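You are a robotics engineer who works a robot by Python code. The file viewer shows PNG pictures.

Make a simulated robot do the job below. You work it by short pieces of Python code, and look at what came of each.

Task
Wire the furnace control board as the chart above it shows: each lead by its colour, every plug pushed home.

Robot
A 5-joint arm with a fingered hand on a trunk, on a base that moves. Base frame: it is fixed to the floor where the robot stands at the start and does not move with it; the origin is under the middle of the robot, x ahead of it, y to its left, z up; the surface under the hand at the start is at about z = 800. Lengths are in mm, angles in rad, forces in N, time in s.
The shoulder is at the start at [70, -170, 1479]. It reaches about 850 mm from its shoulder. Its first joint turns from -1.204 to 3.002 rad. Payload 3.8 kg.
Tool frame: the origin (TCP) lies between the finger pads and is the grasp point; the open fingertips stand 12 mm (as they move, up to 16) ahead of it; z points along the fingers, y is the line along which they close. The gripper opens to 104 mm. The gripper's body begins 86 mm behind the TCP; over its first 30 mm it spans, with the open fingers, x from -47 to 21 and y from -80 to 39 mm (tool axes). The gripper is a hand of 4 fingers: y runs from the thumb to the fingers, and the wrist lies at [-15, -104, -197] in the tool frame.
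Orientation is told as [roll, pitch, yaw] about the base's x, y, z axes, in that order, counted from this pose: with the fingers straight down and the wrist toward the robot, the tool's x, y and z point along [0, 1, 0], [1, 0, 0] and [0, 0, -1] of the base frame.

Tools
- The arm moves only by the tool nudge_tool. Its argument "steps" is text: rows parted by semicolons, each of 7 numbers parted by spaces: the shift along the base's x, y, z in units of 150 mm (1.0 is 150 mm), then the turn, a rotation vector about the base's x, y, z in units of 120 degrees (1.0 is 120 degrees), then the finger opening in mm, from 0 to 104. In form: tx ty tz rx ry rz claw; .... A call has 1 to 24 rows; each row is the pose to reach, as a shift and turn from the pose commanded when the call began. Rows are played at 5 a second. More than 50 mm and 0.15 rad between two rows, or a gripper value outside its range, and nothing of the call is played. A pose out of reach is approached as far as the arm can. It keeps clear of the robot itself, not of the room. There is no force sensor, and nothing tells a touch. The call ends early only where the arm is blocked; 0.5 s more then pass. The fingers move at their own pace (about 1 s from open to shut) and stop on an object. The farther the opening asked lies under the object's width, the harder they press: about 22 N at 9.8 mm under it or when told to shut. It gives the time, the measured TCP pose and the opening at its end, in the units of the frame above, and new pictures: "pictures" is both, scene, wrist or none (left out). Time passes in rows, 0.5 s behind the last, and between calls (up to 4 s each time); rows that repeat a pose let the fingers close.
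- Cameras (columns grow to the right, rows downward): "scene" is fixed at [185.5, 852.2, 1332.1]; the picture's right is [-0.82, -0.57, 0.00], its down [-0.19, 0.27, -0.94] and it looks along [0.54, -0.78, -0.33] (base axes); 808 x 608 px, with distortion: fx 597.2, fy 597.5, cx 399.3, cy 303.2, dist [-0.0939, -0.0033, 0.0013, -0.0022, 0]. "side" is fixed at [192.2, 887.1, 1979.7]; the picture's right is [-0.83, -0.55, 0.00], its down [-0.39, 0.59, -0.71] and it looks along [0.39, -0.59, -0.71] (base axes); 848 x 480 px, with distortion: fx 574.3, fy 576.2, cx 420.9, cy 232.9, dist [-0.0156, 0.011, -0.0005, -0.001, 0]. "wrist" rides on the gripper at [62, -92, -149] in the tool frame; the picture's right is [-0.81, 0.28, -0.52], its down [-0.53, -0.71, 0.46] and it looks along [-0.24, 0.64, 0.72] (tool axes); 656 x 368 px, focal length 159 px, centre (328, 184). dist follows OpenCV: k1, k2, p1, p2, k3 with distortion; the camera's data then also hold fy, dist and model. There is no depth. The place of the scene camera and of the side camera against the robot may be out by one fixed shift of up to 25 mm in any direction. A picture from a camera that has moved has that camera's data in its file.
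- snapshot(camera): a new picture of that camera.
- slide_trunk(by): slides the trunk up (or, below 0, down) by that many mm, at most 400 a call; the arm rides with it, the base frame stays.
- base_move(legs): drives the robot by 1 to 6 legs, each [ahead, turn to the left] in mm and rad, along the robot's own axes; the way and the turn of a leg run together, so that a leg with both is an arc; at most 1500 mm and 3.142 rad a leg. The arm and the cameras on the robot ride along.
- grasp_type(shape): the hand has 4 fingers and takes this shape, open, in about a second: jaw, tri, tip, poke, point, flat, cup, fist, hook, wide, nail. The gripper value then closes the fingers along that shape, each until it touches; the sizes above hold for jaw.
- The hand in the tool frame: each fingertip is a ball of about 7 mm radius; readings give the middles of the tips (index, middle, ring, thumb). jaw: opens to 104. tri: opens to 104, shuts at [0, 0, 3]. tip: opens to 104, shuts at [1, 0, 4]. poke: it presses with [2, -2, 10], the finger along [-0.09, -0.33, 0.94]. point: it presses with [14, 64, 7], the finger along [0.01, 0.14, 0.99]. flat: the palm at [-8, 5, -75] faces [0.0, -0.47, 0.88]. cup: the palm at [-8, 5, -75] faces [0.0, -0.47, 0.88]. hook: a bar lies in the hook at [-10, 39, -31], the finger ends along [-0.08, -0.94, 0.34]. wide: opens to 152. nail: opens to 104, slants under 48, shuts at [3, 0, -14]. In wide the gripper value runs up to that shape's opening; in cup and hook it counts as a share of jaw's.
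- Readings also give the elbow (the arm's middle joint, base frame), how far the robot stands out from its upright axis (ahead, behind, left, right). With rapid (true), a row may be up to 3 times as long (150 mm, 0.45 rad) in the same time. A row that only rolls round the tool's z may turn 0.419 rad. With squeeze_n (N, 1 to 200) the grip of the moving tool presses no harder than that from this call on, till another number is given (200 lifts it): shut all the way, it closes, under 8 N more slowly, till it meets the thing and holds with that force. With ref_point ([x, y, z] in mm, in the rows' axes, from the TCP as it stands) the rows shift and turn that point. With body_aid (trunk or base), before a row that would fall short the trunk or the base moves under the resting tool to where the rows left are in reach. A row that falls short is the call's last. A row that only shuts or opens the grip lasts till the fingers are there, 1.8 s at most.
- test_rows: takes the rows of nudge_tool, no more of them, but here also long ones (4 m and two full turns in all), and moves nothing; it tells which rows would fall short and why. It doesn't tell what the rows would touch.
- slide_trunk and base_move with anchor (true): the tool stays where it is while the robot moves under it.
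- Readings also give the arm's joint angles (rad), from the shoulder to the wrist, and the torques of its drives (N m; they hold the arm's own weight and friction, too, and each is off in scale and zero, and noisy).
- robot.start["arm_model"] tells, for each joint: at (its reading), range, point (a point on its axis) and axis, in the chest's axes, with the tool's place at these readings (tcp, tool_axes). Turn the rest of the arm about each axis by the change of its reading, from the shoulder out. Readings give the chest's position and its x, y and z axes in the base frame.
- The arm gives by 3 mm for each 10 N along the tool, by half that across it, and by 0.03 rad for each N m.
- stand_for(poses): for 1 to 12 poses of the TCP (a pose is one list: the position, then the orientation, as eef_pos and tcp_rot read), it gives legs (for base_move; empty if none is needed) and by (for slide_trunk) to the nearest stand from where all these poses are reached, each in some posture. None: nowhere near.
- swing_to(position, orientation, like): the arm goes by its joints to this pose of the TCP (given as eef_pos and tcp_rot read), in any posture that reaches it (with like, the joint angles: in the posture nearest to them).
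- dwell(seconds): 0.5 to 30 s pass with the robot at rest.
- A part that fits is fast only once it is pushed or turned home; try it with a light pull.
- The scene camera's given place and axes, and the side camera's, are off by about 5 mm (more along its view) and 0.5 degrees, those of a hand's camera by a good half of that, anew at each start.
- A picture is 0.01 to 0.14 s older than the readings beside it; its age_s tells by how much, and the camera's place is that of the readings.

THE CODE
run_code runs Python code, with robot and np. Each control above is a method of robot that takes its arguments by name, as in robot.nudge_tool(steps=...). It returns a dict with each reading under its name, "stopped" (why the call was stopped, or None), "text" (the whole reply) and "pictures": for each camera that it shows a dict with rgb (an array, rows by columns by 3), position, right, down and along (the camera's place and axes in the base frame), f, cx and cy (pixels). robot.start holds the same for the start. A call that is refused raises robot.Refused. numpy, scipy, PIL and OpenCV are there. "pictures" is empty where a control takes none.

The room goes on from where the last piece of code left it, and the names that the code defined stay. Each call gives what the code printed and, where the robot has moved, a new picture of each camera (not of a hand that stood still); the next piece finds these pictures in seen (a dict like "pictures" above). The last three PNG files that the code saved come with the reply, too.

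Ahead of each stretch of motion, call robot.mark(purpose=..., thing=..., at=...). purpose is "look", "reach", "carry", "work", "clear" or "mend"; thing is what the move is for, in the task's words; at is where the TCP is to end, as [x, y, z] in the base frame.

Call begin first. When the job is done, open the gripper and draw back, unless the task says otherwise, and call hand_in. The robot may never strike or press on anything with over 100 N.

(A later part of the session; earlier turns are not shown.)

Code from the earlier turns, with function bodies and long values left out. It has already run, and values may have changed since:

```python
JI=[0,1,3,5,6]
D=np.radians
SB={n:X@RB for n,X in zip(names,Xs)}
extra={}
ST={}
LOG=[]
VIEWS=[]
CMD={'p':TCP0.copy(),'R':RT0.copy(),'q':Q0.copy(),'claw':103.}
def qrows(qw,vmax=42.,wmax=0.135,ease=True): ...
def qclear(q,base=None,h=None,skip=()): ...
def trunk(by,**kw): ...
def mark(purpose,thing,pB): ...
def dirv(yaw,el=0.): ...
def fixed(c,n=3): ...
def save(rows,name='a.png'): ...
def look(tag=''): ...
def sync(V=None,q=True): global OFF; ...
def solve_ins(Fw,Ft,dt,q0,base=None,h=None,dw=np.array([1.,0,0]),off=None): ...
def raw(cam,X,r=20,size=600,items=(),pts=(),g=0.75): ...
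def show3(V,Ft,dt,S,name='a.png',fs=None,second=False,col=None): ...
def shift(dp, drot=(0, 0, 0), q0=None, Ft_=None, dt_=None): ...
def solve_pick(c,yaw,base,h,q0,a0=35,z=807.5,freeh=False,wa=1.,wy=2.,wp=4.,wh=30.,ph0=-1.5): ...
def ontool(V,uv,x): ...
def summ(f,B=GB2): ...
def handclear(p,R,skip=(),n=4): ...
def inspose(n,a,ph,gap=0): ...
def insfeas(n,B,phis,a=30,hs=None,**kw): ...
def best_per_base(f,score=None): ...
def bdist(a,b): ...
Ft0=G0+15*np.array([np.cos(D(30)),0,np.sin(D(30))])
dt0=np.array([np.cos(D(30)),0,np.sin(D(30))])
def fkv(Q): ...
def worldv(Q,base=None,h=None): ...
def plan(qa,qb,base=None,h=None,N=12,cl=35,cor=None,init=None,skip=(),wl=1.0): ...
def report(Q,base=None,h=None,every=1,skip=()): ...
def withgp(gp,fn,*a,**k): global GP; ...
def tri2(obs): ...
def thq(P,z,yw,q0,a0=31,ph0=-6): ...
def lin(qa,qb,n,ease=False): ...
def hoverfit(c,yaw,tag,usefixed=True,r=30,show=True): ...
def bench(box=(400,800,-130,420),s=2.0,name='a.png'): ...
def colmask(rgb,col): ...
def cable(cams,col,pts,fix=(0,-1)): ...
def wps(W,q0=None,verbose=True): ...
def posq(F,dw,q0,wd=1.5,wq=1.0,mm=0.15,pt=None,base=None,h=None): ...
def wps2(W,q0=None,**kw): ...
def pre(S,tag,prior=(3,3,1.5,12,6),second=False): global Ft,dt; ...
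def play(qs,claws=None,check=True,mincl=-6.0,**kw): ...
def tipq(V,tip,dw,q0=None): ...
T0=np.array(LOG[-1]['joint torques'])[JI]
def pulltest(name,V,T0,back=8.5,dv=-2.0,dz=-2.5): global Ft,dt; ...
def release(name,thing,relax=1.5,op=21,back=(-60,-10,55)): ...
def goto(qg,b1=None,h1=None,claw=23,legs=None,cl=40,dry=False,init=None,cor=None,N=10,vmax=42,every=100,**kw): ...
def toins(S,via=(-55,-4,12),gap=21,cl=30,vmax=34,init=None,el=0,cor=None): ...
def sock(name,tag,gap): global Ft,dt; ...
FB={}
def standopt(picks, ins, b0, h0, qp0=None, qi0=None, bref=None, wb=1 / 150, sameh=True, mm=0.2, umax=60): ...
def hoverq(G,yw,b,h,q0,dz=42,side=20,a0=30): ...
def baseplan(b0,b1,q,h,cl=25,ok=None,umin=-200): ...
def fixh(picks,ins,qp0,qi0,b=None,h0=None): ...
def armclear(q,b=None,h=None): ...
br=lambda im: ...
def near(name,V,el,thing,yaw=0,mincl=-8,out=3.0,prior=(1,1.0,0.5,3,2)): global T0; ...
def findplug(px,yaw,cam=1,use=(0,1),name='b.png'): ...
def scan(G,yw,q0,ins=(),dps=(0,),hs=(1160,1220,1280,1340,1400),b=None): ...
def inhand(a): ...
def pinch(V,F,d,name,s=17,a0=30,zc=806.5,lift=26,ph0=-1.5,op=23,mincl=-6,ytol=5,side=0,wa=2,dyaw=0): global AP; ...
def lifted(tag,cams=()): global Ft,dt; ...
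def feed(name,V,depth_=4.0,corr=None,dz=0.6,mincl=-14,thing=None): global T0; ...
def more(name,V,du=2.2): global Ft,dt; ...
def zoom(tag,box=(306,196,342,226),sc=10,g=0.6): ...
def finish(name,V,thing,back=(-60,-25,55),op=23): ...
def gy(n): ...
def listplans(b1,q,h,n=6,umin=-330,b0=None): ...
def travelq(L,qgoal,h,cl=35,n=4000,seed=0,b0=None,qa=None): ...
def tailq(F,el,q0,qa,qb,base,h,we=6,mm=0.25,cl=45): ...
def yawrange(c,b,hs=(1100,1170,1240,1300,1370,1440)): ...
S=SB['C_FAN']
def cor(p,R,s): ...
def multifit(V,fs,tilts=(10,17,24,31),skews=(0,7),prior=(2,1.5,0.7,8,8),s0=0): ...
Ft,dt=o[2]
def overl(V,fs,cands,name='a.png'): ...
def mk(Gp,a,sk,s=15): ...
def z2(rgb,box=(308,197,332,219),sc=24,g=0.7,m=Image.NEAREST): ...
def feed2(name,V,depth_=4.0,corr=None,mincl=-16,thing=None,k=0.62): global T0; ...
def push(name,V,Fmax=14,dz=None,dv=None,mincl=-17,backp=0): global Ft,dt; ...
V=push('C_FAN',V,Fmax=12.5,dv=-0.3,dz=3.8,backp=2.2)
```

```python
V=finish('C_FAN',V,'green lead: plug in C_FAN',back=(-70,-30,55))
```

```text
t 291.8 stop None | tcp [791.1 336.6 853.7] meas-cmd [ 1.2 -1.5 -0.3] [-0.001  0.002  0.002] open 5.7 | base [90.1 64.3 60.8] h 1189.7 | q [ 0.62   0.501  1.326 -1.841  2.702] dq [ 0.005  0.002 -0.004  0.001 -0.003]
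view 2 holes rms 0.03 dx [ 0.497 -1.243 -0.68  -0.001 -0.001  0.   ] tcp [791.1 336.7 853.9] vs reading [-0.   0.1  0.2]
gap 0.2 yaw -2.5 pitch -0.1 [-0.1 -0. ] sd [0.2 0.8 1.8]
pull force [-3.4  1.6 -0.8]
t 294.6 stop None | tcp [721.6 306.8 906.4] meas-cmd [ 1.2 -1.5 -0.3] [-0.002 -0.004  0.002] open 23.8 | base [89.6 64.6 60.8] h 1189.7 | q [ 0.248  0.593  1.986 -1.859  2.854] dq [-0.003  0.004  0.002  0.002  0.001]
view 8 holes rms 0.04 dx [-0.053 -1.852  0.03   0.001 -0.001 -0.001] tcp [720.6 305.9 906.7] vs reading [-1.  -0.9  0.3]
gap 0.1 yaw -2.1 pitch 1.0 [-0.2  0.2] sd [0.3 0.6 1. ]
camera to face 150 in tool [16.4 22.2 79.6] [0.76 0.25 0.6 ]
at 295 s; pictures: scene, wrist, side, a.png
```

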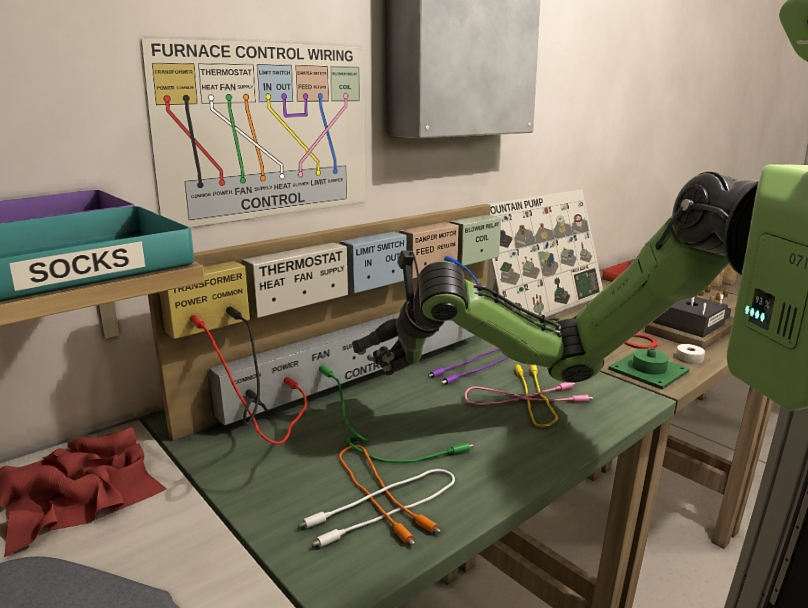

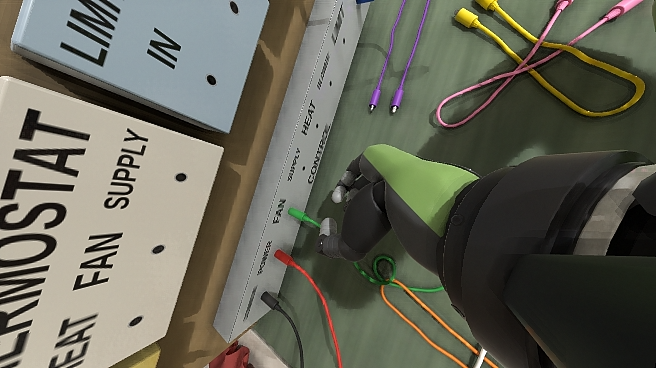

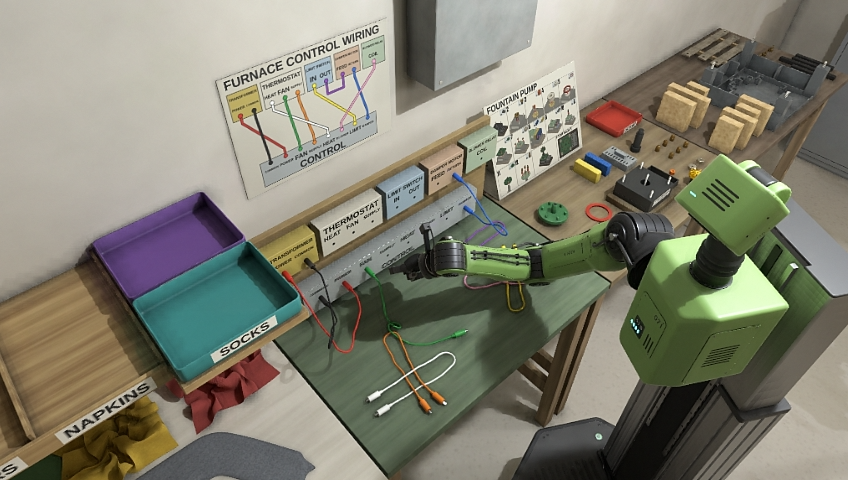

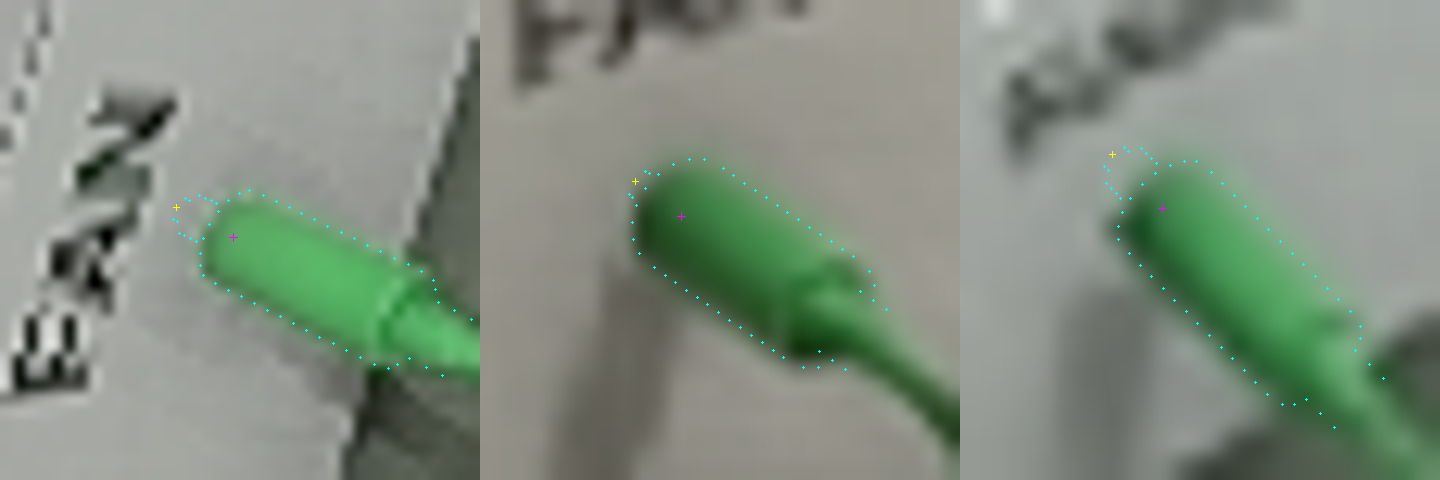

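```python
F,d,yw=findplug((461,333),-110); FB['green2']=(F,d)
fs=[fixed('scene',4),fixed('side',4)]
X=np.array([640,345,806.]); save([[raw(c,X,r=r_,size=480) for c,r_ in ((V['cam'],45),(fs[0],40),(fs[1],30))]],'a.png')
```

```text
plug front [518.7 249.4 805.5] yaw -107.9
at 295 s; pictures: b.png, a.png
```

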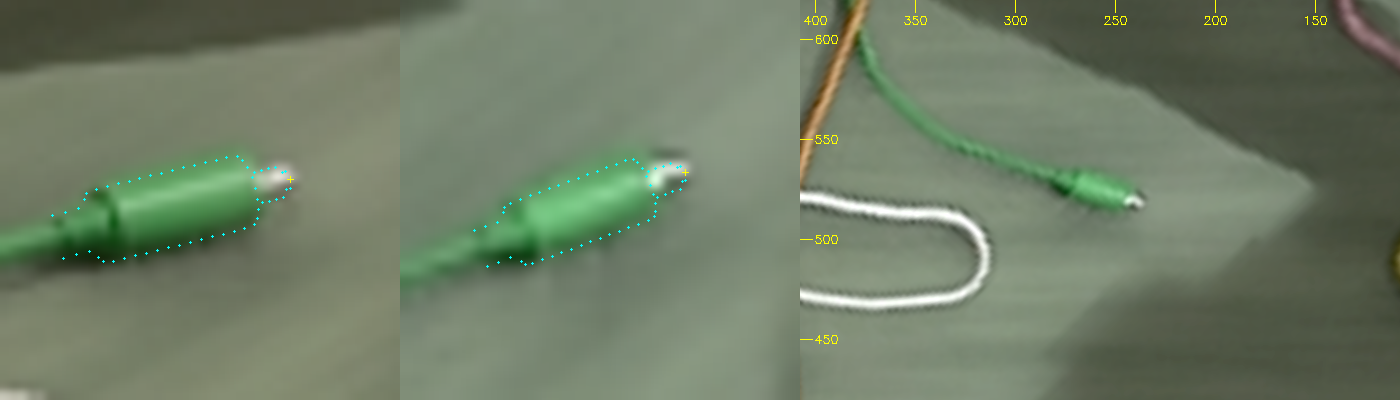

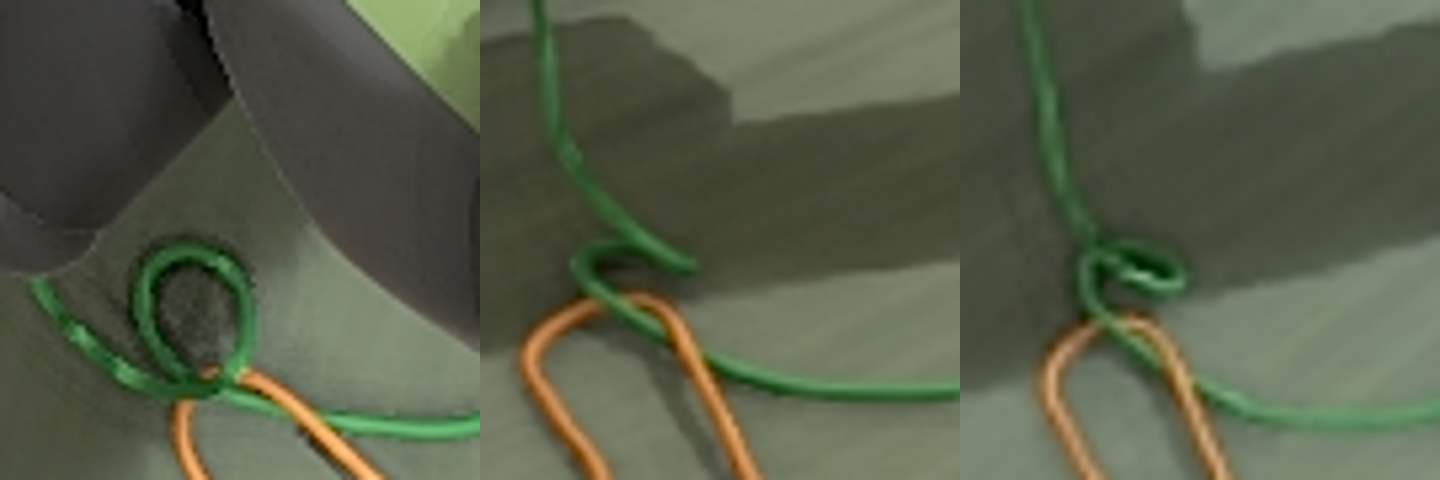

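```python
G,yw=gy('green2'); b=ST['base']
for h in (940,970,1000,1030,1060,1100):
    q,_,e,er=solve_pick(G,yw,b,h,np.array([-0.86,2.45,1.36,1.52,1.32]),a0=30,z=806.5,wa=2,wy=1.5); print(h,e,er,q.round(2),qclear(q,b,h))
for seed in ([0.7,0.5,0.9,-1.4,1.9],[0.0,2.3,1.0,1.3,-0.5],[0.0,2.3,1.0,1.3,2.5],[0.5,2.0,1.0,0.5,0]):
  for h in (950,1050,1150,1250,1300,1350,1400):
    q,ph,er=solve_ins(SB['TH_FAN'],Ft0,dt0,np.array(seed),b,h)
    if er<3: print(seed,h,ph,er,q.round(2),qclear(q,b,h))
print([ (v['tag'],v['q'].round(2).tolist() if 'q' in v else None) for v in VIEWS if 'hover' in v.get('tag','') or 'pre' in v.get('tag','')][-16:])
```

```text
940 [28.4 -2.7 -1.6] 0.01 [-0.73  2.55  1.59  1.44  1.32] ((2.1, 15, 'table'), 203)
970 [27.9 -2.4 -1.4] 0.01 [-0.79  2.55  1.6   1.38  1.28] ((2.4, 15, 'table'), 209)
1000 [26.4 -1.9 -0.8] 0.02 [-0.85  2.55  1.61  1.3   1.23] ((2.9, 5, 'table'), 214)
1030 [24.2 -1.2  0.1] 0.04 [-0.9   2.55  1.63  1.2   1.18] ((3.4, 0, 'table'), 219)
1060 [21.1 -0.3  1.4] 0.06 [-0.95  2.55  1.65  1.09  1.12] ((2.7, 0, 'table'), 223)
1100 [15.7  1.4  4.1] 0.12 [-1.    2.55  1.7   0.92  1.02] ((1.1, 0, 'table'), 228)
[0.7, 0.5, 0.9, -1.4, 1.9] 1250 34.3 0.0 [ 0.77  0.51  1.38 -1.98  2.62] ((8.5, 0, 'upper'), 200)
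[0.7, 0.5, 0.9, -1.4, 1.9] 1300 34.0 0.0 [ 0.7   0.49  1.34 -1.87  2.65] ((8.5, 0, 'upper'), 193)
[0.7, 0.5, 0.9, -1.4, 1.9] 1350 34.3 0.0 [ 0.64  0.47  1.27 -1.75  2.69] ((8.5, 0, 'upper'), 188)
[0.7, 0.5, 0.9, -1.4, 1.9] 1400 35.2 0.0 [ 0.59  0.45  1.17 -1.6   2.73] ((8.5, 0, 'upper'), 183)
[0.0, 2.3, 1.0, 1.3, -0.5] 950 127.8 0.0 [-0.03  1.77  1.81 -0.14 -1.06] ((-14.5, 36, 'loopB'), 303)
[0.0, 2.3, 1.0, 1.3, -0.5] 1050 117.9 0.0 [-0.2   1.72  1.82 -0.17 -1.2 ] ((-2.7, 30, 'upper'), 305)
[0.0, 2.3, 1.0, 1.3, -0.5] 1150 97.3 0.0 [-0.52  1.97  1.78 -0.19 -1.11] ((-1.2, 30, 'upper'), 286)
[0.0, 2.3, 1.0, 1.3, -0.5] 1250 79.2 0.0 [-0.86  2.22  1.68 -0.2  -0.98] ((8.6, 0, 'upper'), 260)
[0.0, 2.3, 1.0, 1.3, -0.5] 1300 148.2 0.0 [ 0.16  0.61  1.07  0.63 -2.06] ((2.6, 30, 'ctrl'), 206)
[0.0, 2.3, 1.0, 1.3, 2.5] 1050 117.9 0.0 [-0.2   1.72  1.82 -0.17 -1.2 ] ((-2.7, 30, 'upper'), 305)
[0.0, 2.3, 1.0, 1.3, 2.5] 1150 135.3 0.0 [ 0.01  1.03  1.67  0.02 -1.75] ((-47.6, 35, 'loopB'), 266)
[0.0, 2.3, 1.0, 1.3, 2.5] 1250 141.1 0.0 [ 0.06  0.75  1.37  0.34 -1.97] ((-17.6, 35, 'loopB'), 228)
[0.0, 2.3, 1.0, 1.3, 2.5] 1300 148.2 0.0 [ 0.16  0.61  1.07  0.63 -2.06] ((2.6, 30, 'ctrl'), 206)
[0.5, 2.0, 1.0, 0.5, 0] 950 127.8 0.0 [-0.03  1.77  1.81 -0.14 -1.06] ((-14.5, 36, 'loopB'), 303)
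[0.5, 2.0, 1.0, 0.5, 0] 1050 136.0 0.0 [ 0.05  1.27  1.79 -0.12 -1.5 ] ((-67.3, 36, 'loopB'), 295)
[0.5, 2.0, 1.0, 0.5, 0] 1150 135.3 0.0 [ 0.01  1.03  1.67  0.02 -1.75] ((-47.6, 35, 'loopB'), 266)
[0.5, 2.0, 1.0, 0.5, 0] 1250 141.1 0.0 [ 0.06  0.75  1.37  0.34 -1.97] ((-17.6, 35, 'loopB'), 228)
[0.5, 2.0, 1.0, 0.5, 0] 1300 148.2 0.0 [ 0.16  0.61  1.07  0.63 -2.06] ((2.6, 30, 'ctrl'), 206)
[('pre C_POWER 2', [0.69, 0.36, 1.05, -1.36, 1.93]), ('nail hover', [0.43, 0.38, 1.56, -1.3, 1.42]), ('hover red2', [0.16, 0.7, 1.77, -1.5, 1.66]), ('pre T_POWER', [0.86, 0.18, 1.28, -1.66, 2.0]), ('hover black1', [-1.09, 2.05, 0.83, 1.76, 1.38]), ('hover black1 b', [-1.09, 2.03, 0.93, 1.66, 1.4]), ('hover black1 c', [-1.09, 2.03, 0.93, 1.66, 1.4]), ('pre C_COMMON', [0.63, 0.49, 0.88, -1.36, 2.01]), ('hover black2', [0.31, 0.84, 0.92, -1.9, 2.91]), ('pre T_COMMON', [0.68, 0.61, 1.48, -1.86, 2.06]), ('hover blue2', [0.43, -0.11, 1.63, -1.24, 0.6]), ('pre C_DAMPER', [0.83, 0.31, 1.0, -1.3, 1.73]), ('hover blue1', [0.52, 0.02, 1.53, -1.29, 0.61]), ('pre D_RETURN', [1.23, 0.25, 0.87, -1.76, 1.64]), ('hover green1', [-0.81, 2.42, 1.34, 1.63, 1.46]), ('pre C_FAN', [0.58, 0.48, 1.4, -1.89, 2.73])]
at 295 s; pictures: none, as the robot has not moved
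```

```python
for dp in (-20,-12,-6,0,6,12):
  b=ST['base']+[0,0,D(dp)]
  for h in (930,980,1030):
    q,_,e,er=solve_pick(G,yw,b,h,np.array([-0.86,2.45,1.36,1.52,1.32]),a0=30,z=806.5,wa=2,wy=1.5); print(dp,h,e,er,q.round(2),qclear(q,b,h)[0],armclear(q,b,h))
  q,ph,er=solve_ins(SB['TH_FAN'],Ft0,dt0,np.array([0.7,0.5,0.9,-1.4,1.9]),b,1320); print('   ins',ph,er,q.round(2))
```

```text
-20 930 [  26.8 -124.9    0.3] 33.18 [-0.33  2.55  2.42 -0.24  2.98] (7.9, 15, 'table') (70, 158)
-20 980 [  25.9 -126.1    6.4] 42.4 [-0.47  2.55  2.39 -0.24  2.98] (8.8, 0, 'table') (70, 173)
-20 1030 [  24.6 -127.6   11.8] 54.61 [-0.6   2.55  2.34 -0.24  2.98] (11.5, 0, 'table') (73, 188)
   ins 55.0 0.0 [ 0.77  0.1   1.22 -1.52  2.62]
-12 930 [ -1.9 -61.8  -3.3] 0.38 [-0.32  2.45  2.23  0.22  1.88] (2.7, 5, 'table') (72, 180)
-12 980 [  1.1 -74.9   1.8] 0.56 [-0.47  2.53  2.27  0.    2.09] (2.3, 0, 'table') (101, 175)
-12 1030 [  12.2 -100.8    6.4] 1.09 [-0.63  2.55  2.29 -0.21  2.54] (0.0, 0, 'table') (107, 192)
   ins 47.5 0.0 [ 0.73  0.25  1.29 -1.65  2.65]
-6 930 [  6.9 -20.7   3.6] 0.14 [-0.47  2.51  1.89  0.93  1.42] (1.3, 0, 'table') (110, 193)
-6 980 [  5.5 -20.1   4.4] 0.16 [-0.58  2.5   1.92  0.79  1.34] (0.8, 0, 'table') (120, 200)
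-6 1030 [  1.9 -24.6   5.3] 0.22 [-0.67  2.46  1.99  0.56  1.3 ] (0.1, 0, 'table') (122, 213)
   ins 41.1 0.0 [ 0.7   0.37  1.31 -1.74  2.66]
0 930 [28.4 -2.8 -1.6] 0.01 [-0.71  2.55  1.59  1.46  1.34] (2.2, 15, 'table') (114, 201)
0 980 [27.5 -2.2 -1.2] 0.01 [-0.81  2.55  1.6   1.35  1.27] (2.6, 5, 'table') (119, 211)
0 1030 [24.2 -1.2  0.1] 0.04 [-0.9   2.55  1.63  1.2   1.18] (3.4, 0, 'table') (124, 219)
   ins 34.0 0.0 [ 0.67  0.48  1.31 -1.83  2.67]
6 930 [44.6 -9.1 -6.8] 0.08 [-0.78  2.36  1.48  1.68  1.54] (-6.9, 15, 'table') (71, 236)
6 980 [42.8 -8.7 -6.2] 0.07 [-0.9   2.37  1.48  1.57  1.44] (-6.0, 15, 'table') (76, 242)
6 1030 [38.8 -6.9 -4.9] 0.05 [-0.99  2.39  1.48  1.44  1.33] (-3.8, 15, 'table') (86, 245)
   ins 26.3 0.0 [ 0.63  0.59  1.29 -1.9   2.67]
12 930 [ 59.3 -14.1  -9.6] 0.13 [-0.83  2.18  1.41  1.85  1.72] (-9.4, 27, 'table') (36, 262)
12 980 [ 56.3 -13.8  -8.7] 0.11 [-0.95  2.2   1.39  1.74  1.59] (-9.0, 14, 'table') (42, 264)
12 1030 [ 50.9 -12.1  -7.5] 0.09 [-1.06  2.23  1.39  1.61  1.46] (-8.0, 15, 'table') (57, 266)
   ins 18.0 0.0 [ 0.59  0.7   1.26 -1.97  2.65]
at 295 s; pictures: none, as the robot has not moved
```

```python
extra['strandG']=(640,803,325,380,800,872)
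b=ST['base']; qh=hoverq(G,yw,b,1000,np.array([-0.86,2.45,1.36,1.52,1.32]),dz=34,side=19,a0=28)
rows=goto(qh,h1=1000,dry=True,every=3)
```

```text
hover [-0.85  2.55  1.49  1.5   1.27] [30.8 -1.8 -2.4] 0.01 ((9.8, 27, 'strandG'), 214)
0 [ 0.2   0.61  2.01 -1.8   2.82] tcp [718. 308. 906.] yaw 8 el 19 elbow [483.  23. 923.] cl 40 self 195
3 [-0.01  0.71  2.14 -1.5   2.67] tcp [694. 314. 905.] yaw 31 el 27 elbow [478. -41. 932.] cl 40 self 194
6 [-0.19  0.83  2.22 -1.22  2.52] tcp [657. 323. 908.] yaw 57 el 31 elbow [483. -92. 960.] cl 41 self 193
9 [-0.34  0.99  2.25 -0.94  2.38] tcp [622. 331. 910.] yaw 84 el 29 elbow [ 503. -125. 1004.] cl 37 self 197
12 [-0.43  1.17  2.23 -0.66  2.24] tcp [592. 339. 914.] yaw 109 el 23 elbow [ 531. -134. 1058.] cl 39 self 210
15 [-0.5   1.37  2.15 -0.35  2.1 ] tcp [578. 340. 913.] yaw 131 el 13 elbow [ 559. -124. 1117.] cl 44 self 226
18 [-0.55  1.58  2.04 -0.03  1.95] tcp [569. 333. 915.] yaw 151 el 3 elbow [ 581.  -99. 1176.] cl 54 self 236
21 [-0.6   1.79  1.93  0.3   1.81] tcp [563. 319. 924.] yaw 172 el -6 elbow [ 593.  -62. 1233.] cl 70 self 258
24 [-0.65  2.    1.8   0.64  1.66] tcp [558. 299. 940.] yaw -165 el -12 elbow [ 594.  -12. 1285.] cl 72 self 283
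27 [-0.72  2.22  1.68  0.98  1.5 ] tcp [553. 277. 964.] yaw -142 el -11 elbow [ 584.   49. 1325.] cl 65 self 255
30 [-0.8   2.44  1.55  1.33  1.34] tcp [545. 261. 997.] yaw -120 el -4 elbow [ 564.  117. 1349.] cl 79 self 226
rows 33 min clear 36.5 self 192 marg 0.02
at 295 s; pictures: none, as the robot has not moved
```

```python
extra['strandG']=(690,803,322,360,800,872); extra['kinkG']=(625,690,330,400,800,832)
qp,_,e,er=solve_pick(G,yw,b,1000,qh,a0=28,z=806.5); print(qp.round(2),e,qclear(qp,b,1000), handclear(qp,b,1000) if 0 else '')
mark('reach','green lead: second plug',[G[0],G[1],830])
goto(qh,h1=1000,claw=23)
V,F,d=hoverfit(F-13.75*d,yw,'hover green2')
```

```text
[-0.85  2.55  1.61  1.3   1.2 ] [25.5 -0.5 -1.5] ((2.5, 5, 'table'), 214) 
0 [ 0.2   0.61  2.01 -1.8   2.82] tcp [719. 308. 906.] yaw 8 el 19 elbow [483.  23. 923.] cl 40 self 195
rows 33 min clear 36.5 self 192 marg 0.02
t 302.2 stop None | tcp [ 539.3  258.8 1016.8] meas-cmd [0.2 0.8 0.8] [ 0.004 -0.004 -0.001] open 23.8 | base [89.2 65.  60.8] h 1189.9 | q [-0.84   2.546  1.496  1.487  1.271] dq [ 0.007  0.     0.009 -0.009  0.004]
t 304.9 stop None | tcp [539.3 258.3 827. ] meas-cmd [0.1 1.3 1. ] [ 0.004 -0.004 -0.003] open 23.8 | base [89.3 64.  60.8] h 999.8 | q [-0.841  2.545  1.492  1.489  1.271] dq [ 0.006 -0.001  0.005 -0.007  0.004]
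view 0 holes rms 0.00 dx [0. 0. 0. 0. 0. 0.] tcp [537.4 257.4 827. ] vs reading [-1.9 -0.9 -0. ]
plug front [518.7 248.5 805.5] yaw -107.4 moved [-0.1 -0.9  0.1]
at 305 s; pictures: scene, wrist, side, a.png
```

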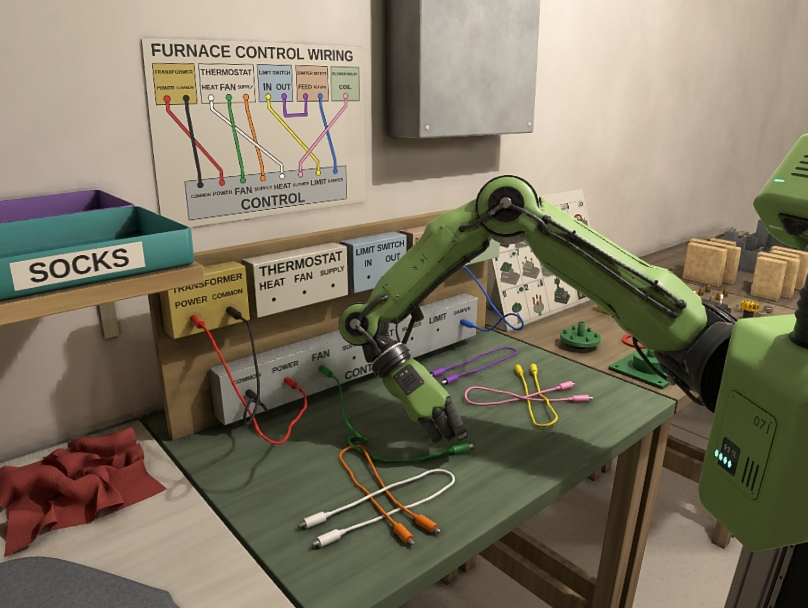

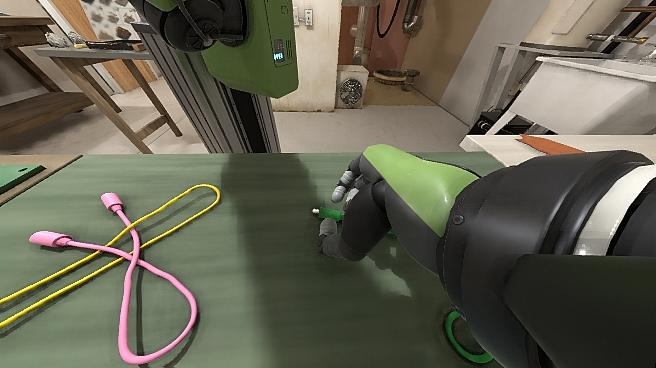

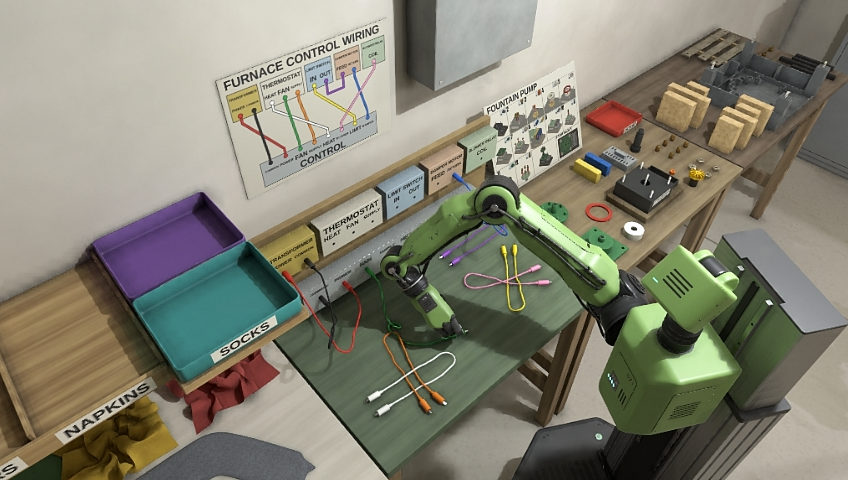

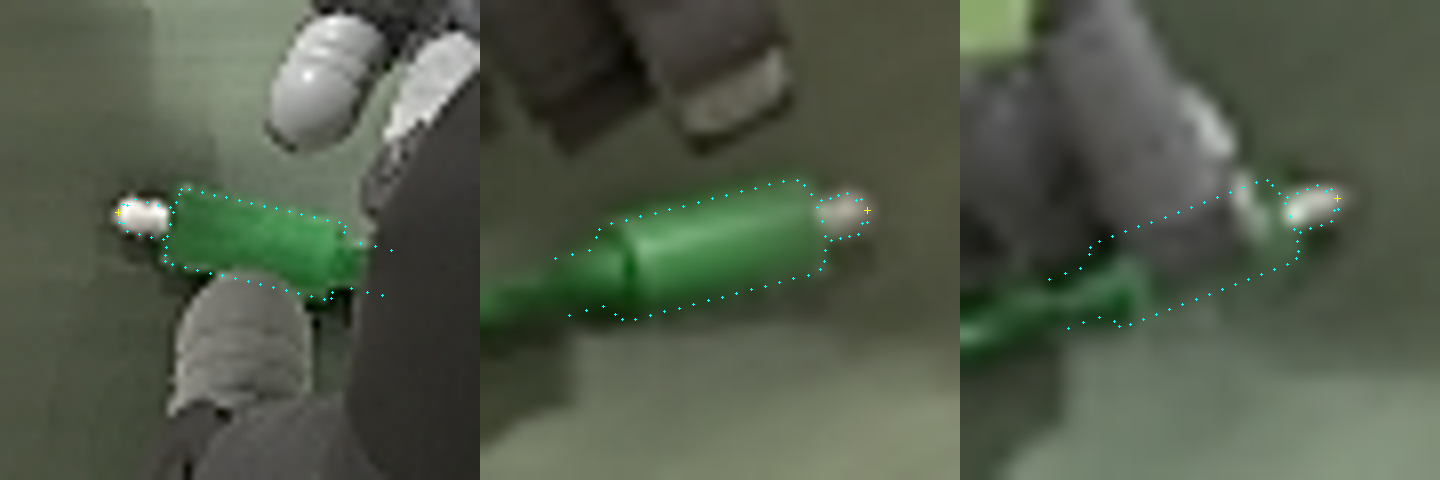

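```python
Gp=pinch(V,F,d,'green lead: second plug',a0=26,ph0=-1.5)
V=lifted('lifted green2')
```

```text
pick [-0.85  2.55  1.6   1.31  1.2 ] [25.5 -1.  -1.6] 0.0 ((2.3, 5, 'table'), 214)
t 306.5 stop None | tcp [521.4 261.5 792.5] meas-cmd [-1.   0.6  0.7] [-0.002 -0.     0.001] open 24.1 | base [89.1 63.6 60.8] h 999.9 | q [-0.85   2.548  1.6    1.311  1.199] dq [ 0.001  0.002 -0.005  0.006  0.   ]
tips z [806.8 808. ]
t 308.2 stop None | tcp [521.6 261.7 792.2] meas-cmd [-0.9  0.6  0.5] [-0.001  0.     0.002] open 8.7 | base [89.3 63.8 60.8] h 999.9 | q [-0.85   2.548  1.6    1.312  1.199] dq [ 0.001  0.002 -0.005  0.007  0.   ]
tips [[4.5, 10.3, -13.6], [4.2, -12.9, -15.7]]
t 309.5 stop None | tcp [522.8 260.9 817.7] meas-cmd [ 0.4 -0.5  0.4] [-0.003  0.002  0.002] open 8.0 | base [89.4 63.9 60.8] h 999.8 | q [-0.794  2.538  1.602  1.367  1.227] dq [-0.001  0.002 -0.001  0.003  0.001]
view 0 holes rms 0.00 dx [0. 0. 0. 0. 0. 0.] tcp [521.8 261.3 817.7] vs reading [-1.   0.4  0. ]
in hand: moved [ 2.1 -1.6  0.2  5.2  2.5] sd [0.2 1.1 0.7 2.2 1.4] | s=-15 pt [  3.6  -0.8 -11. ] tilt 30.7 skew 2.4
pinch at s=-17.2, plug axis 2.6 mm beyond the tips
at 310 s; pictures: scene, wrist, side, a.png
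```

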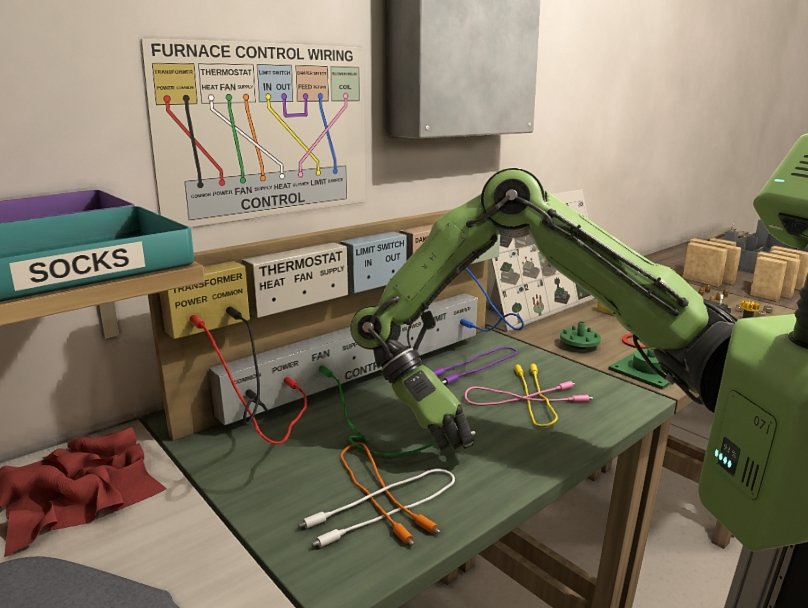

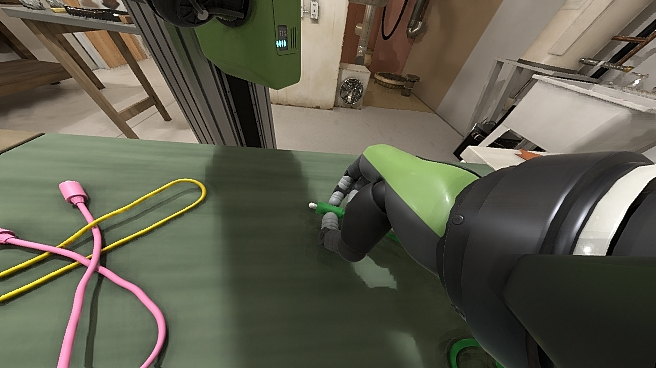

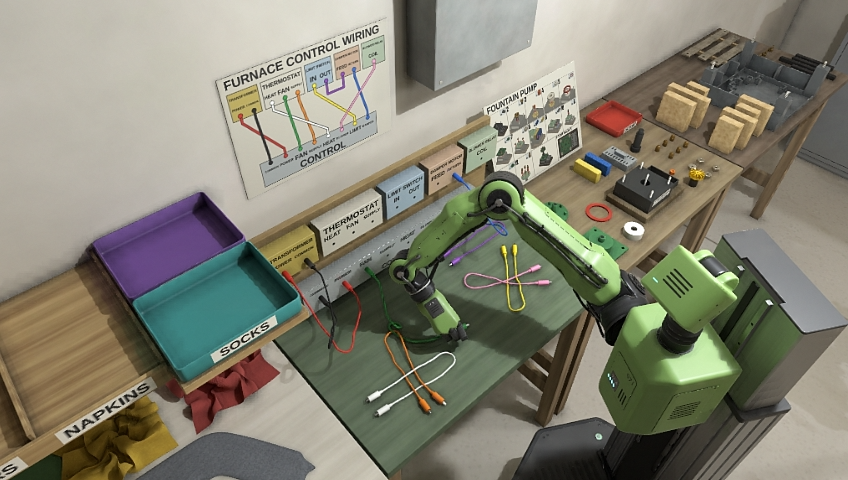

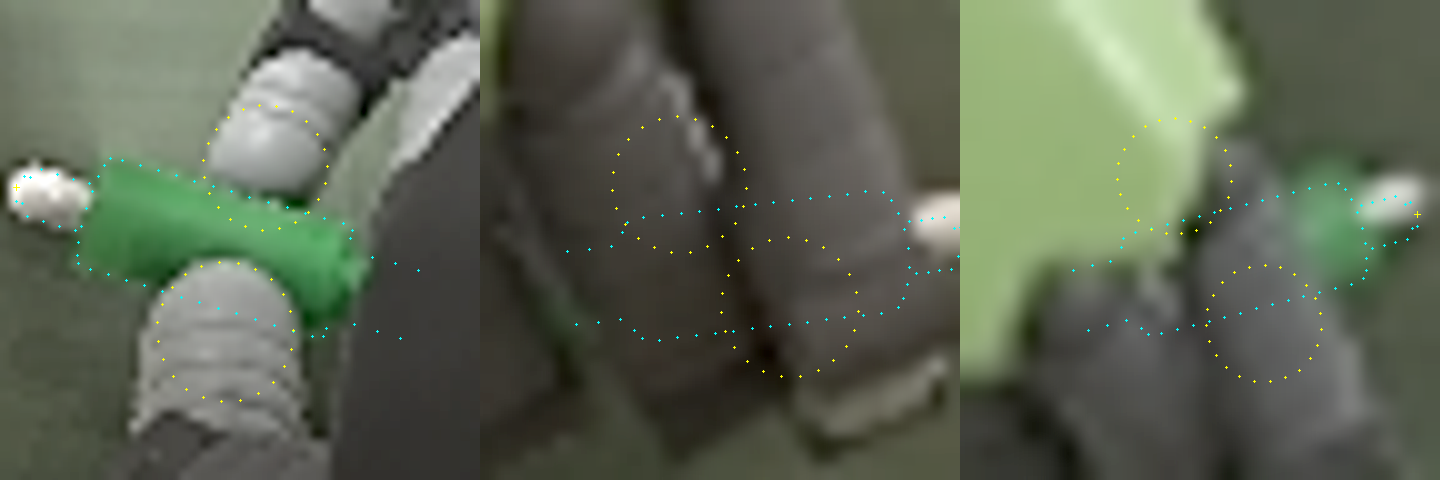

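```python
Ft,dt=mk([3.3,-0.8,-11.3],25,1); b=ST['base']; S=SB['TH_FAN']
for h in (1240,1260,1280,1300):
    q,ph,er=solve_ins(S,Ft,dt,np.array([0.7,0.5,1.3,-1.8,2.6]),b,h); q2,ph2,er2=solve_ins(S+[-55,-4,12],Ft,dt,q,b,h); print(h,ph,er,q.round(2),q2.round(2),er2)
h1=1125;h2=1300
qm=posq(np.array([640,325,890.]),dirv(D(95),D(20)),np.array([-0.34,0.99,2.25,-0.94,2.38]),wd=15,base=b,h=h1); print(qm.round(2))
Q1=plan(CMD['q'],qm,base=b,h=h1,N=8,cl=35); r1=qrows(Q1,vmax=34); report(r1,b,h1,every=3)
qi,ph,er=solve_ins(S-[21,0,0],Ft,dt,np.array([0.7,0.5,1.3,-1.8,2.6]),b,h2); qv,*_=solve_ins(S+[-55,-4,12],Ft,dt,qi,b,h2)
Q2=plan(qm,qv,base=b,h=h2,N=8,cl=30); r2=qrows(np.vstack([Q2,qi]),vmax=34); report(r2,b,h2,every=3)
```

```text
1240 32.6 6.58 [ 0.82  0.5   1.34 -2.    2.53] [ 0.61  0.48  1.72 -2.    2.7 ] 31.35
1260 31.1 0.0 [ 0.8   0.5   1.31 -1.99  2.52] [ 0.6   0.47  1.68 -2.    2.69] 25.44
1280 30.9 0.0 [ 0.77  0.49  1.29 -1.95  2.54] [ 0.59  0.46  1.63 -2.    2.67] 19.19
1300 30.7 0.0 [ 0.74  0.48  1.27 -1.91  2.55] [ 0.59  0.45  1.59 -2.    2.66] 12.57
[-0.32  1.17  2.3  -1.08  2.18]
0 [-0.77  2.51  1.63  1.29  1.26] tcp [525. 267. 937.] yaw -112 el -7 elbow [ 550.  130. 1301.] cl 83 self 213
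3 [-0.67  2.36  1.76  0.9   1.4 ] tcp [539. 300. 915.] yaw -131 el -19 elbow [ 564.   77. 1295.] cl 90 self 230
6 [-0.59  2.2   1.89  0.5   1.55] tcp [554. 331. 905.] yaw -154 el -26 elbow [ 577.   28. 1276.] cl 80 self 253
9 [-0.52  2.04  2.02  0.13  1.69] tcp [570. 353. 905.] yaw -180 el -27 elbow [ 586.  -17. 1242.] cl 66 self 246
12 [-0.47  1.85  2.14 -0.23  1.82] tcp [588. 363. 910.] yaw 157 el -20 elbow [ 590.  -56. 1197.] cl 62 self 230
15 [-0.41  1.66  2.23 -0.54  1.95] tcp [607. 359. 916.] yaw 136 el -9 elbow [ 586.  -88. 1140.] cl 64 self 226
18 [-0.36  1.44  2.29 -0.82  2.06] tcp [627. 345. 911.] yaw 118 el 4 elbow [ 571. -111. 1074.] cl 32 self 218
21 [-0.33  1.21  2.3  -1.05  2.17] tcp [643. 321. 882.] yaw 98 el 14 elbow [ 543. -122. 1001.] cl 5 self 202
rows 23 min clear 5.0 self 199 marg 0.06
0 [-0.29  1.13  2.28 -1.11  2.2 ] tcp [ 654.  316. 1050.] yaw 91 el 17 elbow [ 532. -119. 1152.] cl 107 self 203
3 [-0.11  0.91  2.19 -1.29  2.29] tcp [ 695.  317. 1045.] yaw 68 el 25 elbow [ 509.  -83. 1090.] cl 70 self 209
6 [ 0.1   0.72  2.05 -1.5   2.4 ] tcp [ 725.  327. 1032.] yaw 43 el 26 elbow [ 493.  -19. 1049.] cl 51 self 207
9 [ 0.33  0.57  1.85 -1.73  2.52] tcp [ 743.  344. 1017.] yaw 21 el 16 elbow [ 490.   60. 1040.] cl 44 self 196
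12 [ 0.58  0.45  1.6  -2.    2.66] tcp [ 738.  364. 1010.] yaw 4 el 1 elbow [ 495.  138. 1062.] cl 61 self 183
rows 15 min clear 29.8 self 183 marg 0.01
at 310 s; pictures: none, as the robot has not moved
```

```python
del extra['kinkG']
h1=1145;h2=1325
qm=posq(np.array([645,320,910.]),dirv(D(85),D(22)),np.array([-0.34,0.99,2.25,-0.94,2.38]),wd=15,base=b,h=h1); print(qm.round(2),qclear(qm,b,h1))
Q1=plan(CMD['q'],qm,base=b,h=h1,N=8,cl=35); r1=qrows(Q1,vmax=34); report(r1,b,h1,every=4)
qi,ph,er=solve_ins(S-[19,0,0],Ft,dt,np.array([0.7,0.5,1.3,-1.8,2.6]),b,h2); qv,_,er2=solve_ins(S+[-48,-6,16],Ft,dt,qi,b,h2,dw=dirv(D(6),D(8))); print(qi.round(2),ph,er,qv.round(2),er2)
Q2=plan(qm,qv,base=b,h=h2,N=8,cl=30); r2=qrows(np.vstack([Q2,qi]),vmax=34); report(r2,b,h2,every=2)
```

```text
[-0.24  1.02  2.33 -1.25  2.14] ((17.2, 37, 'loopB'), 188)
0 [-0.77  2.51  1.63  1.29  1.25] tcp [526. 267. 956.] yaw -112 el -7 elbow [ 551.  130. 1320.] cl 88 self 213
4 [-0.66  2.3   1.8   0.75  1.44] tcp [549. 310. 924.] yaw -139 el -22 elbow [ 571.   60. 1306.] cl 93 self 240
8 [-0.57  2.08  1.97  0.23  1.62] tcp [575. 345. 913.] yaw -172 el -29 elbow [ 586.   -3. 1268.] cl 72 self 258
12 [-0.49  1.83  2.12 -0.26  1.78] tcp [603. 356. 917.] yaw 155 el -22 elbow [ 591.  -59. 1208.] cl 68 self 235
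16 [-0.4   1.55  2.24 -0.69  1.93] tcp [630. 347. 925.] yaw 127 el -7 elbow [ 580. -101. 1128.] cl 62 self 232
20 [-0.3   1.24  2.31 -1.06  2.06] tcp [649. 324. 917.] yaw 102 el 10 elbow [ 549. -118. 1030.] cl 20 self 204
rows 24 min clear 14.1 self 188 marg 0.06
[ 0.67  0.46  1.33 -1.9   2.59] 30.7 0.0 [ 0.5   0.48  1.64 -1.89  2.6 ] 0.0
0 [-0.2   0.98  2.3  -1.28  2.16] tcp [ 656.  312. 1073.] yaw 81 el 19 elbow [ 514. -103. 1135.] cl 108 self 194
2 [-0.09  0.86  2.22 -1.38  2.23] tcp [ 683.  315. 1065.] yaw 67 el 23 elbow [ 501.  -75. 1102.] cl 83 self 200
4 [ 0.03  0.75  2.11 -1.48  2.31] tcp [ 706.  321. 1054.] yaw 52 el 24 elbow [ 491.  -36. 1077.] cl 65 self 202
6 [ 0.17  0.65  1.99 -1.6   2.39] tcp [ 724.  331. 1041.] yaw 37 el 21 elbow [ 486.    9. 1063.] cl 54 self 201
8 [ 0.32  0.56  1.84 -1.73  2.48] tcp [ 738.  342. 1029.] yaw 23 el 15 elbow [ 486.   57. 1061.] cl 48 self 196
10 [ 0.46  0.49  1.68 -1.87  2.58] tcp [ 741.  354. 1018.] yaw 12 el 6 elbow [ 489.  105. 1070.] cl 52 self 186
12 [ 0.64  0.46  1.4  -1.9   2.59] tcp [ 766.  365. 1008.] yaw 5 el -2 elbow [ 503.  148. 1098.] cl 32 self 187
rows 14 min clear 27.8 self 185 marg 0.11
at 310 s; pictures: none, as the robot has not moved
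```

```python
qm=posq(np.array([645,320,922.]),dirv(D(88),D(20)),qm,wd=15,base=b,h=h1); print(qm.round(2),qclear(qm,b,h1))
Q1=plan(CMD['q'],qm,base=b,h=h1,N=8,cl=35); r1=qrows(Q1,vmax=34); report(r1,b,h1,every=100)
mark('carry','green lead: second plug to TH_FAN',S-[34,0,9])
trunk(h1-ST['h']); play(r1,0,squeeze_n=12)
V=look('mid green2'); T=V['tp']+V['tips'][[0,3]]@V['tR'].T; save([[raw(V['cam'],V['tp']+V['tR']@Ft,r=25,size=480,items=[(V['tp']+V['tR']@Ft,V['tR']@dt)])]])
```

```text
[-0.22  1.05  2.35 -1.27  2.09] ((13.1, 37, 'loopB'), 187)
0 [-0.77  2.51  1.63  1.29  1.25] tcp [526. 267. 956.] yaw -112 el -7 elbow [ 551.  129. 1320.] cl 87 self 213
rows 24 min clear 12.0 self 187 marg 0.06
t 311.8 stop None | tcp [522.2 260.8 962.7] meas-cmd [-0.1 -1.   1.4] [-0.003  0.003  0.002] open 8.0 | base [89.3 64.4 60.8] h 1143.8 | q [-0.794  2.536  1.604  1.368  1.227] dq [-0.001 -0.     0.001  0.004  0.001]
t 317.5 stop None | tcp [646.1 310.  907.1] meas-cmd [-1.4 -1.7  1. ] [0.002 0.003 0.001] open 6.8 | base [89.  64.3 60.8] h 1144.3 | q [-0.232  1.063  2.358 -1.279  2.101] dq [-0.007  0.009  0.011 -0.005  0.012]
view 6 holes rms 0.05 dx [-0.191 -0.941 -0.082  0.001  0.     0.001] tcp [643.6 310.2 907.3] vs reading [-2.4  0.2  0.2]
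at 317 s; pictures: scene, wrist, side, a.png
```

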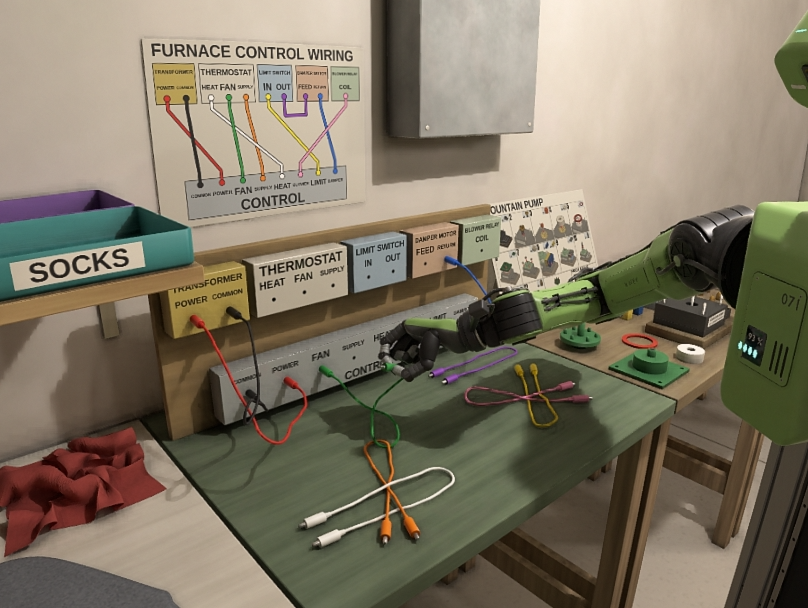

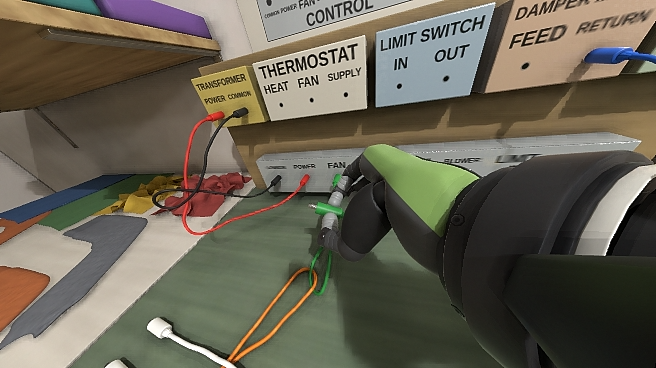

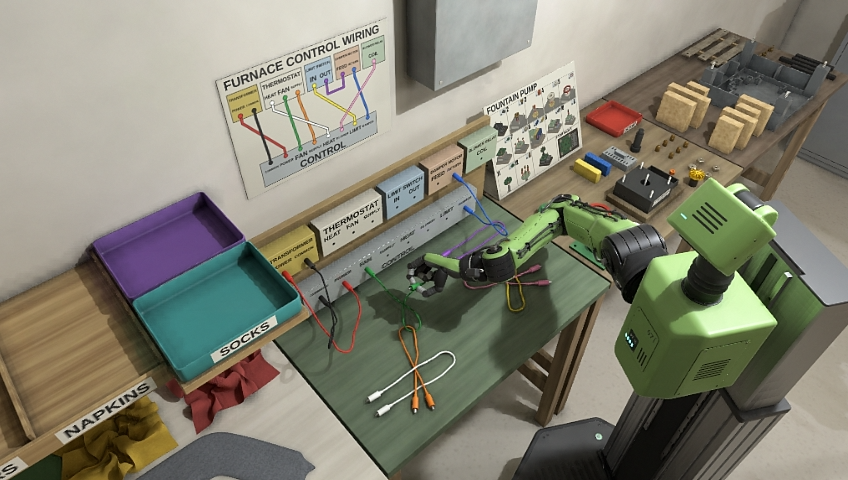

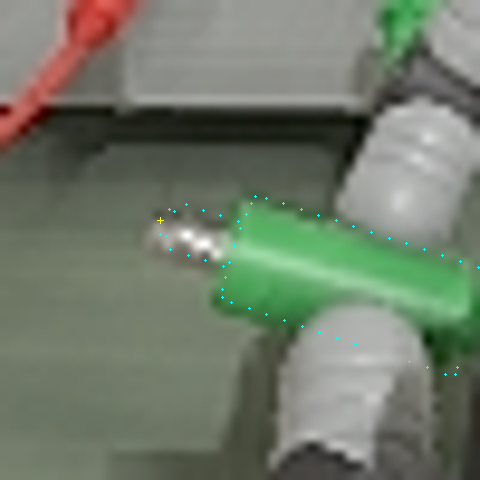

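```python
sync(V); trunk(h2-ST['h'])
qi,ph,er=solve_ins(S-[19,0,0],Ft,dt,qi); qv,_,er2=solve_ins(S+[-48,-6,16],Ft,dt,qi,dw=dirv(D(6),D(8))); print(qi.round(2),ph,er,er2)
Q2=plan(CMD['q'],qv,N=8,cl=30); r2=qrows(np.vstack([Q2,qi]),vmax=34); report(r2,every=100); play(r2,0,squeeze_n=12)
V=pre(S,'pre TH_FAN',prior=(2,2,1,8,4),second=True)
```

```text
t 319.9 stop None | tcp [ 646.   310.9 1087.2] meas-cmd [ 3.   0.4 -0.9] [-0.     0.002 -0.002] open 6.4 | base [87.4 64.  60.8] h 1324.9 | q [-0.23   1.059  2.356 -1.279  2.098] dq [ 0.002 -0.004 -0.002  0.    -0.003]
[ 0.68  0.46  1.31 -1.89  2.59] 30.8 0.0 0.0
0 [-0.2   1.02  2.33 -1.3   2.12] tcp [ 653.  311. 1086.] yaw 84 el 17 elbow [ 519. -104. 1146.] cl 114 self 190
rows 14 min clear 26.9 self 185 marg 0.12
t 324.5 stop None | tcp [ 773.4  365.5 1002.8] meas-cmd [-0.5  0.3 -1.1] [ 0.001  0.005 -0.001] open 6.4 | base [89.5 64.9 60.8] h 1325.8 | q [ 0.682  0.459  1.311 -1.895  2.59 ] dq [ 0.005 -0.002 -0.004 -0.004 -0.   ]
view 1 holes rms 0.03 dx [ 1.041 -1.633  0.575 -0.001 -0.001  0.   ] tcp [ 773.3  365.  1003.7] vs reading [-0.1 -0.5  0.9]
in hand: moved [ 2.   0.8 -0.1 -7.5  1.3] sd [0.2 0.4 0.3 2.3 1.8] | s=-15 pt [ 4.8 -0.8 -9.8] tilt 17.5 skew 2.3
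pinch at s=-17.4, plug axis 3.8 mm beyond the tips
pin tip - hole [-4.83 -0.62  2.51] dir [ 0.991 -0.088  0.098] tips [[3.5, 8.6, -12.9], [4.0, -13.0, -15.3]] torque [11.76  7.93  3.94  0.16  0.1 ]
at 329 s; pictures: scene, wrist, side, a.png
```

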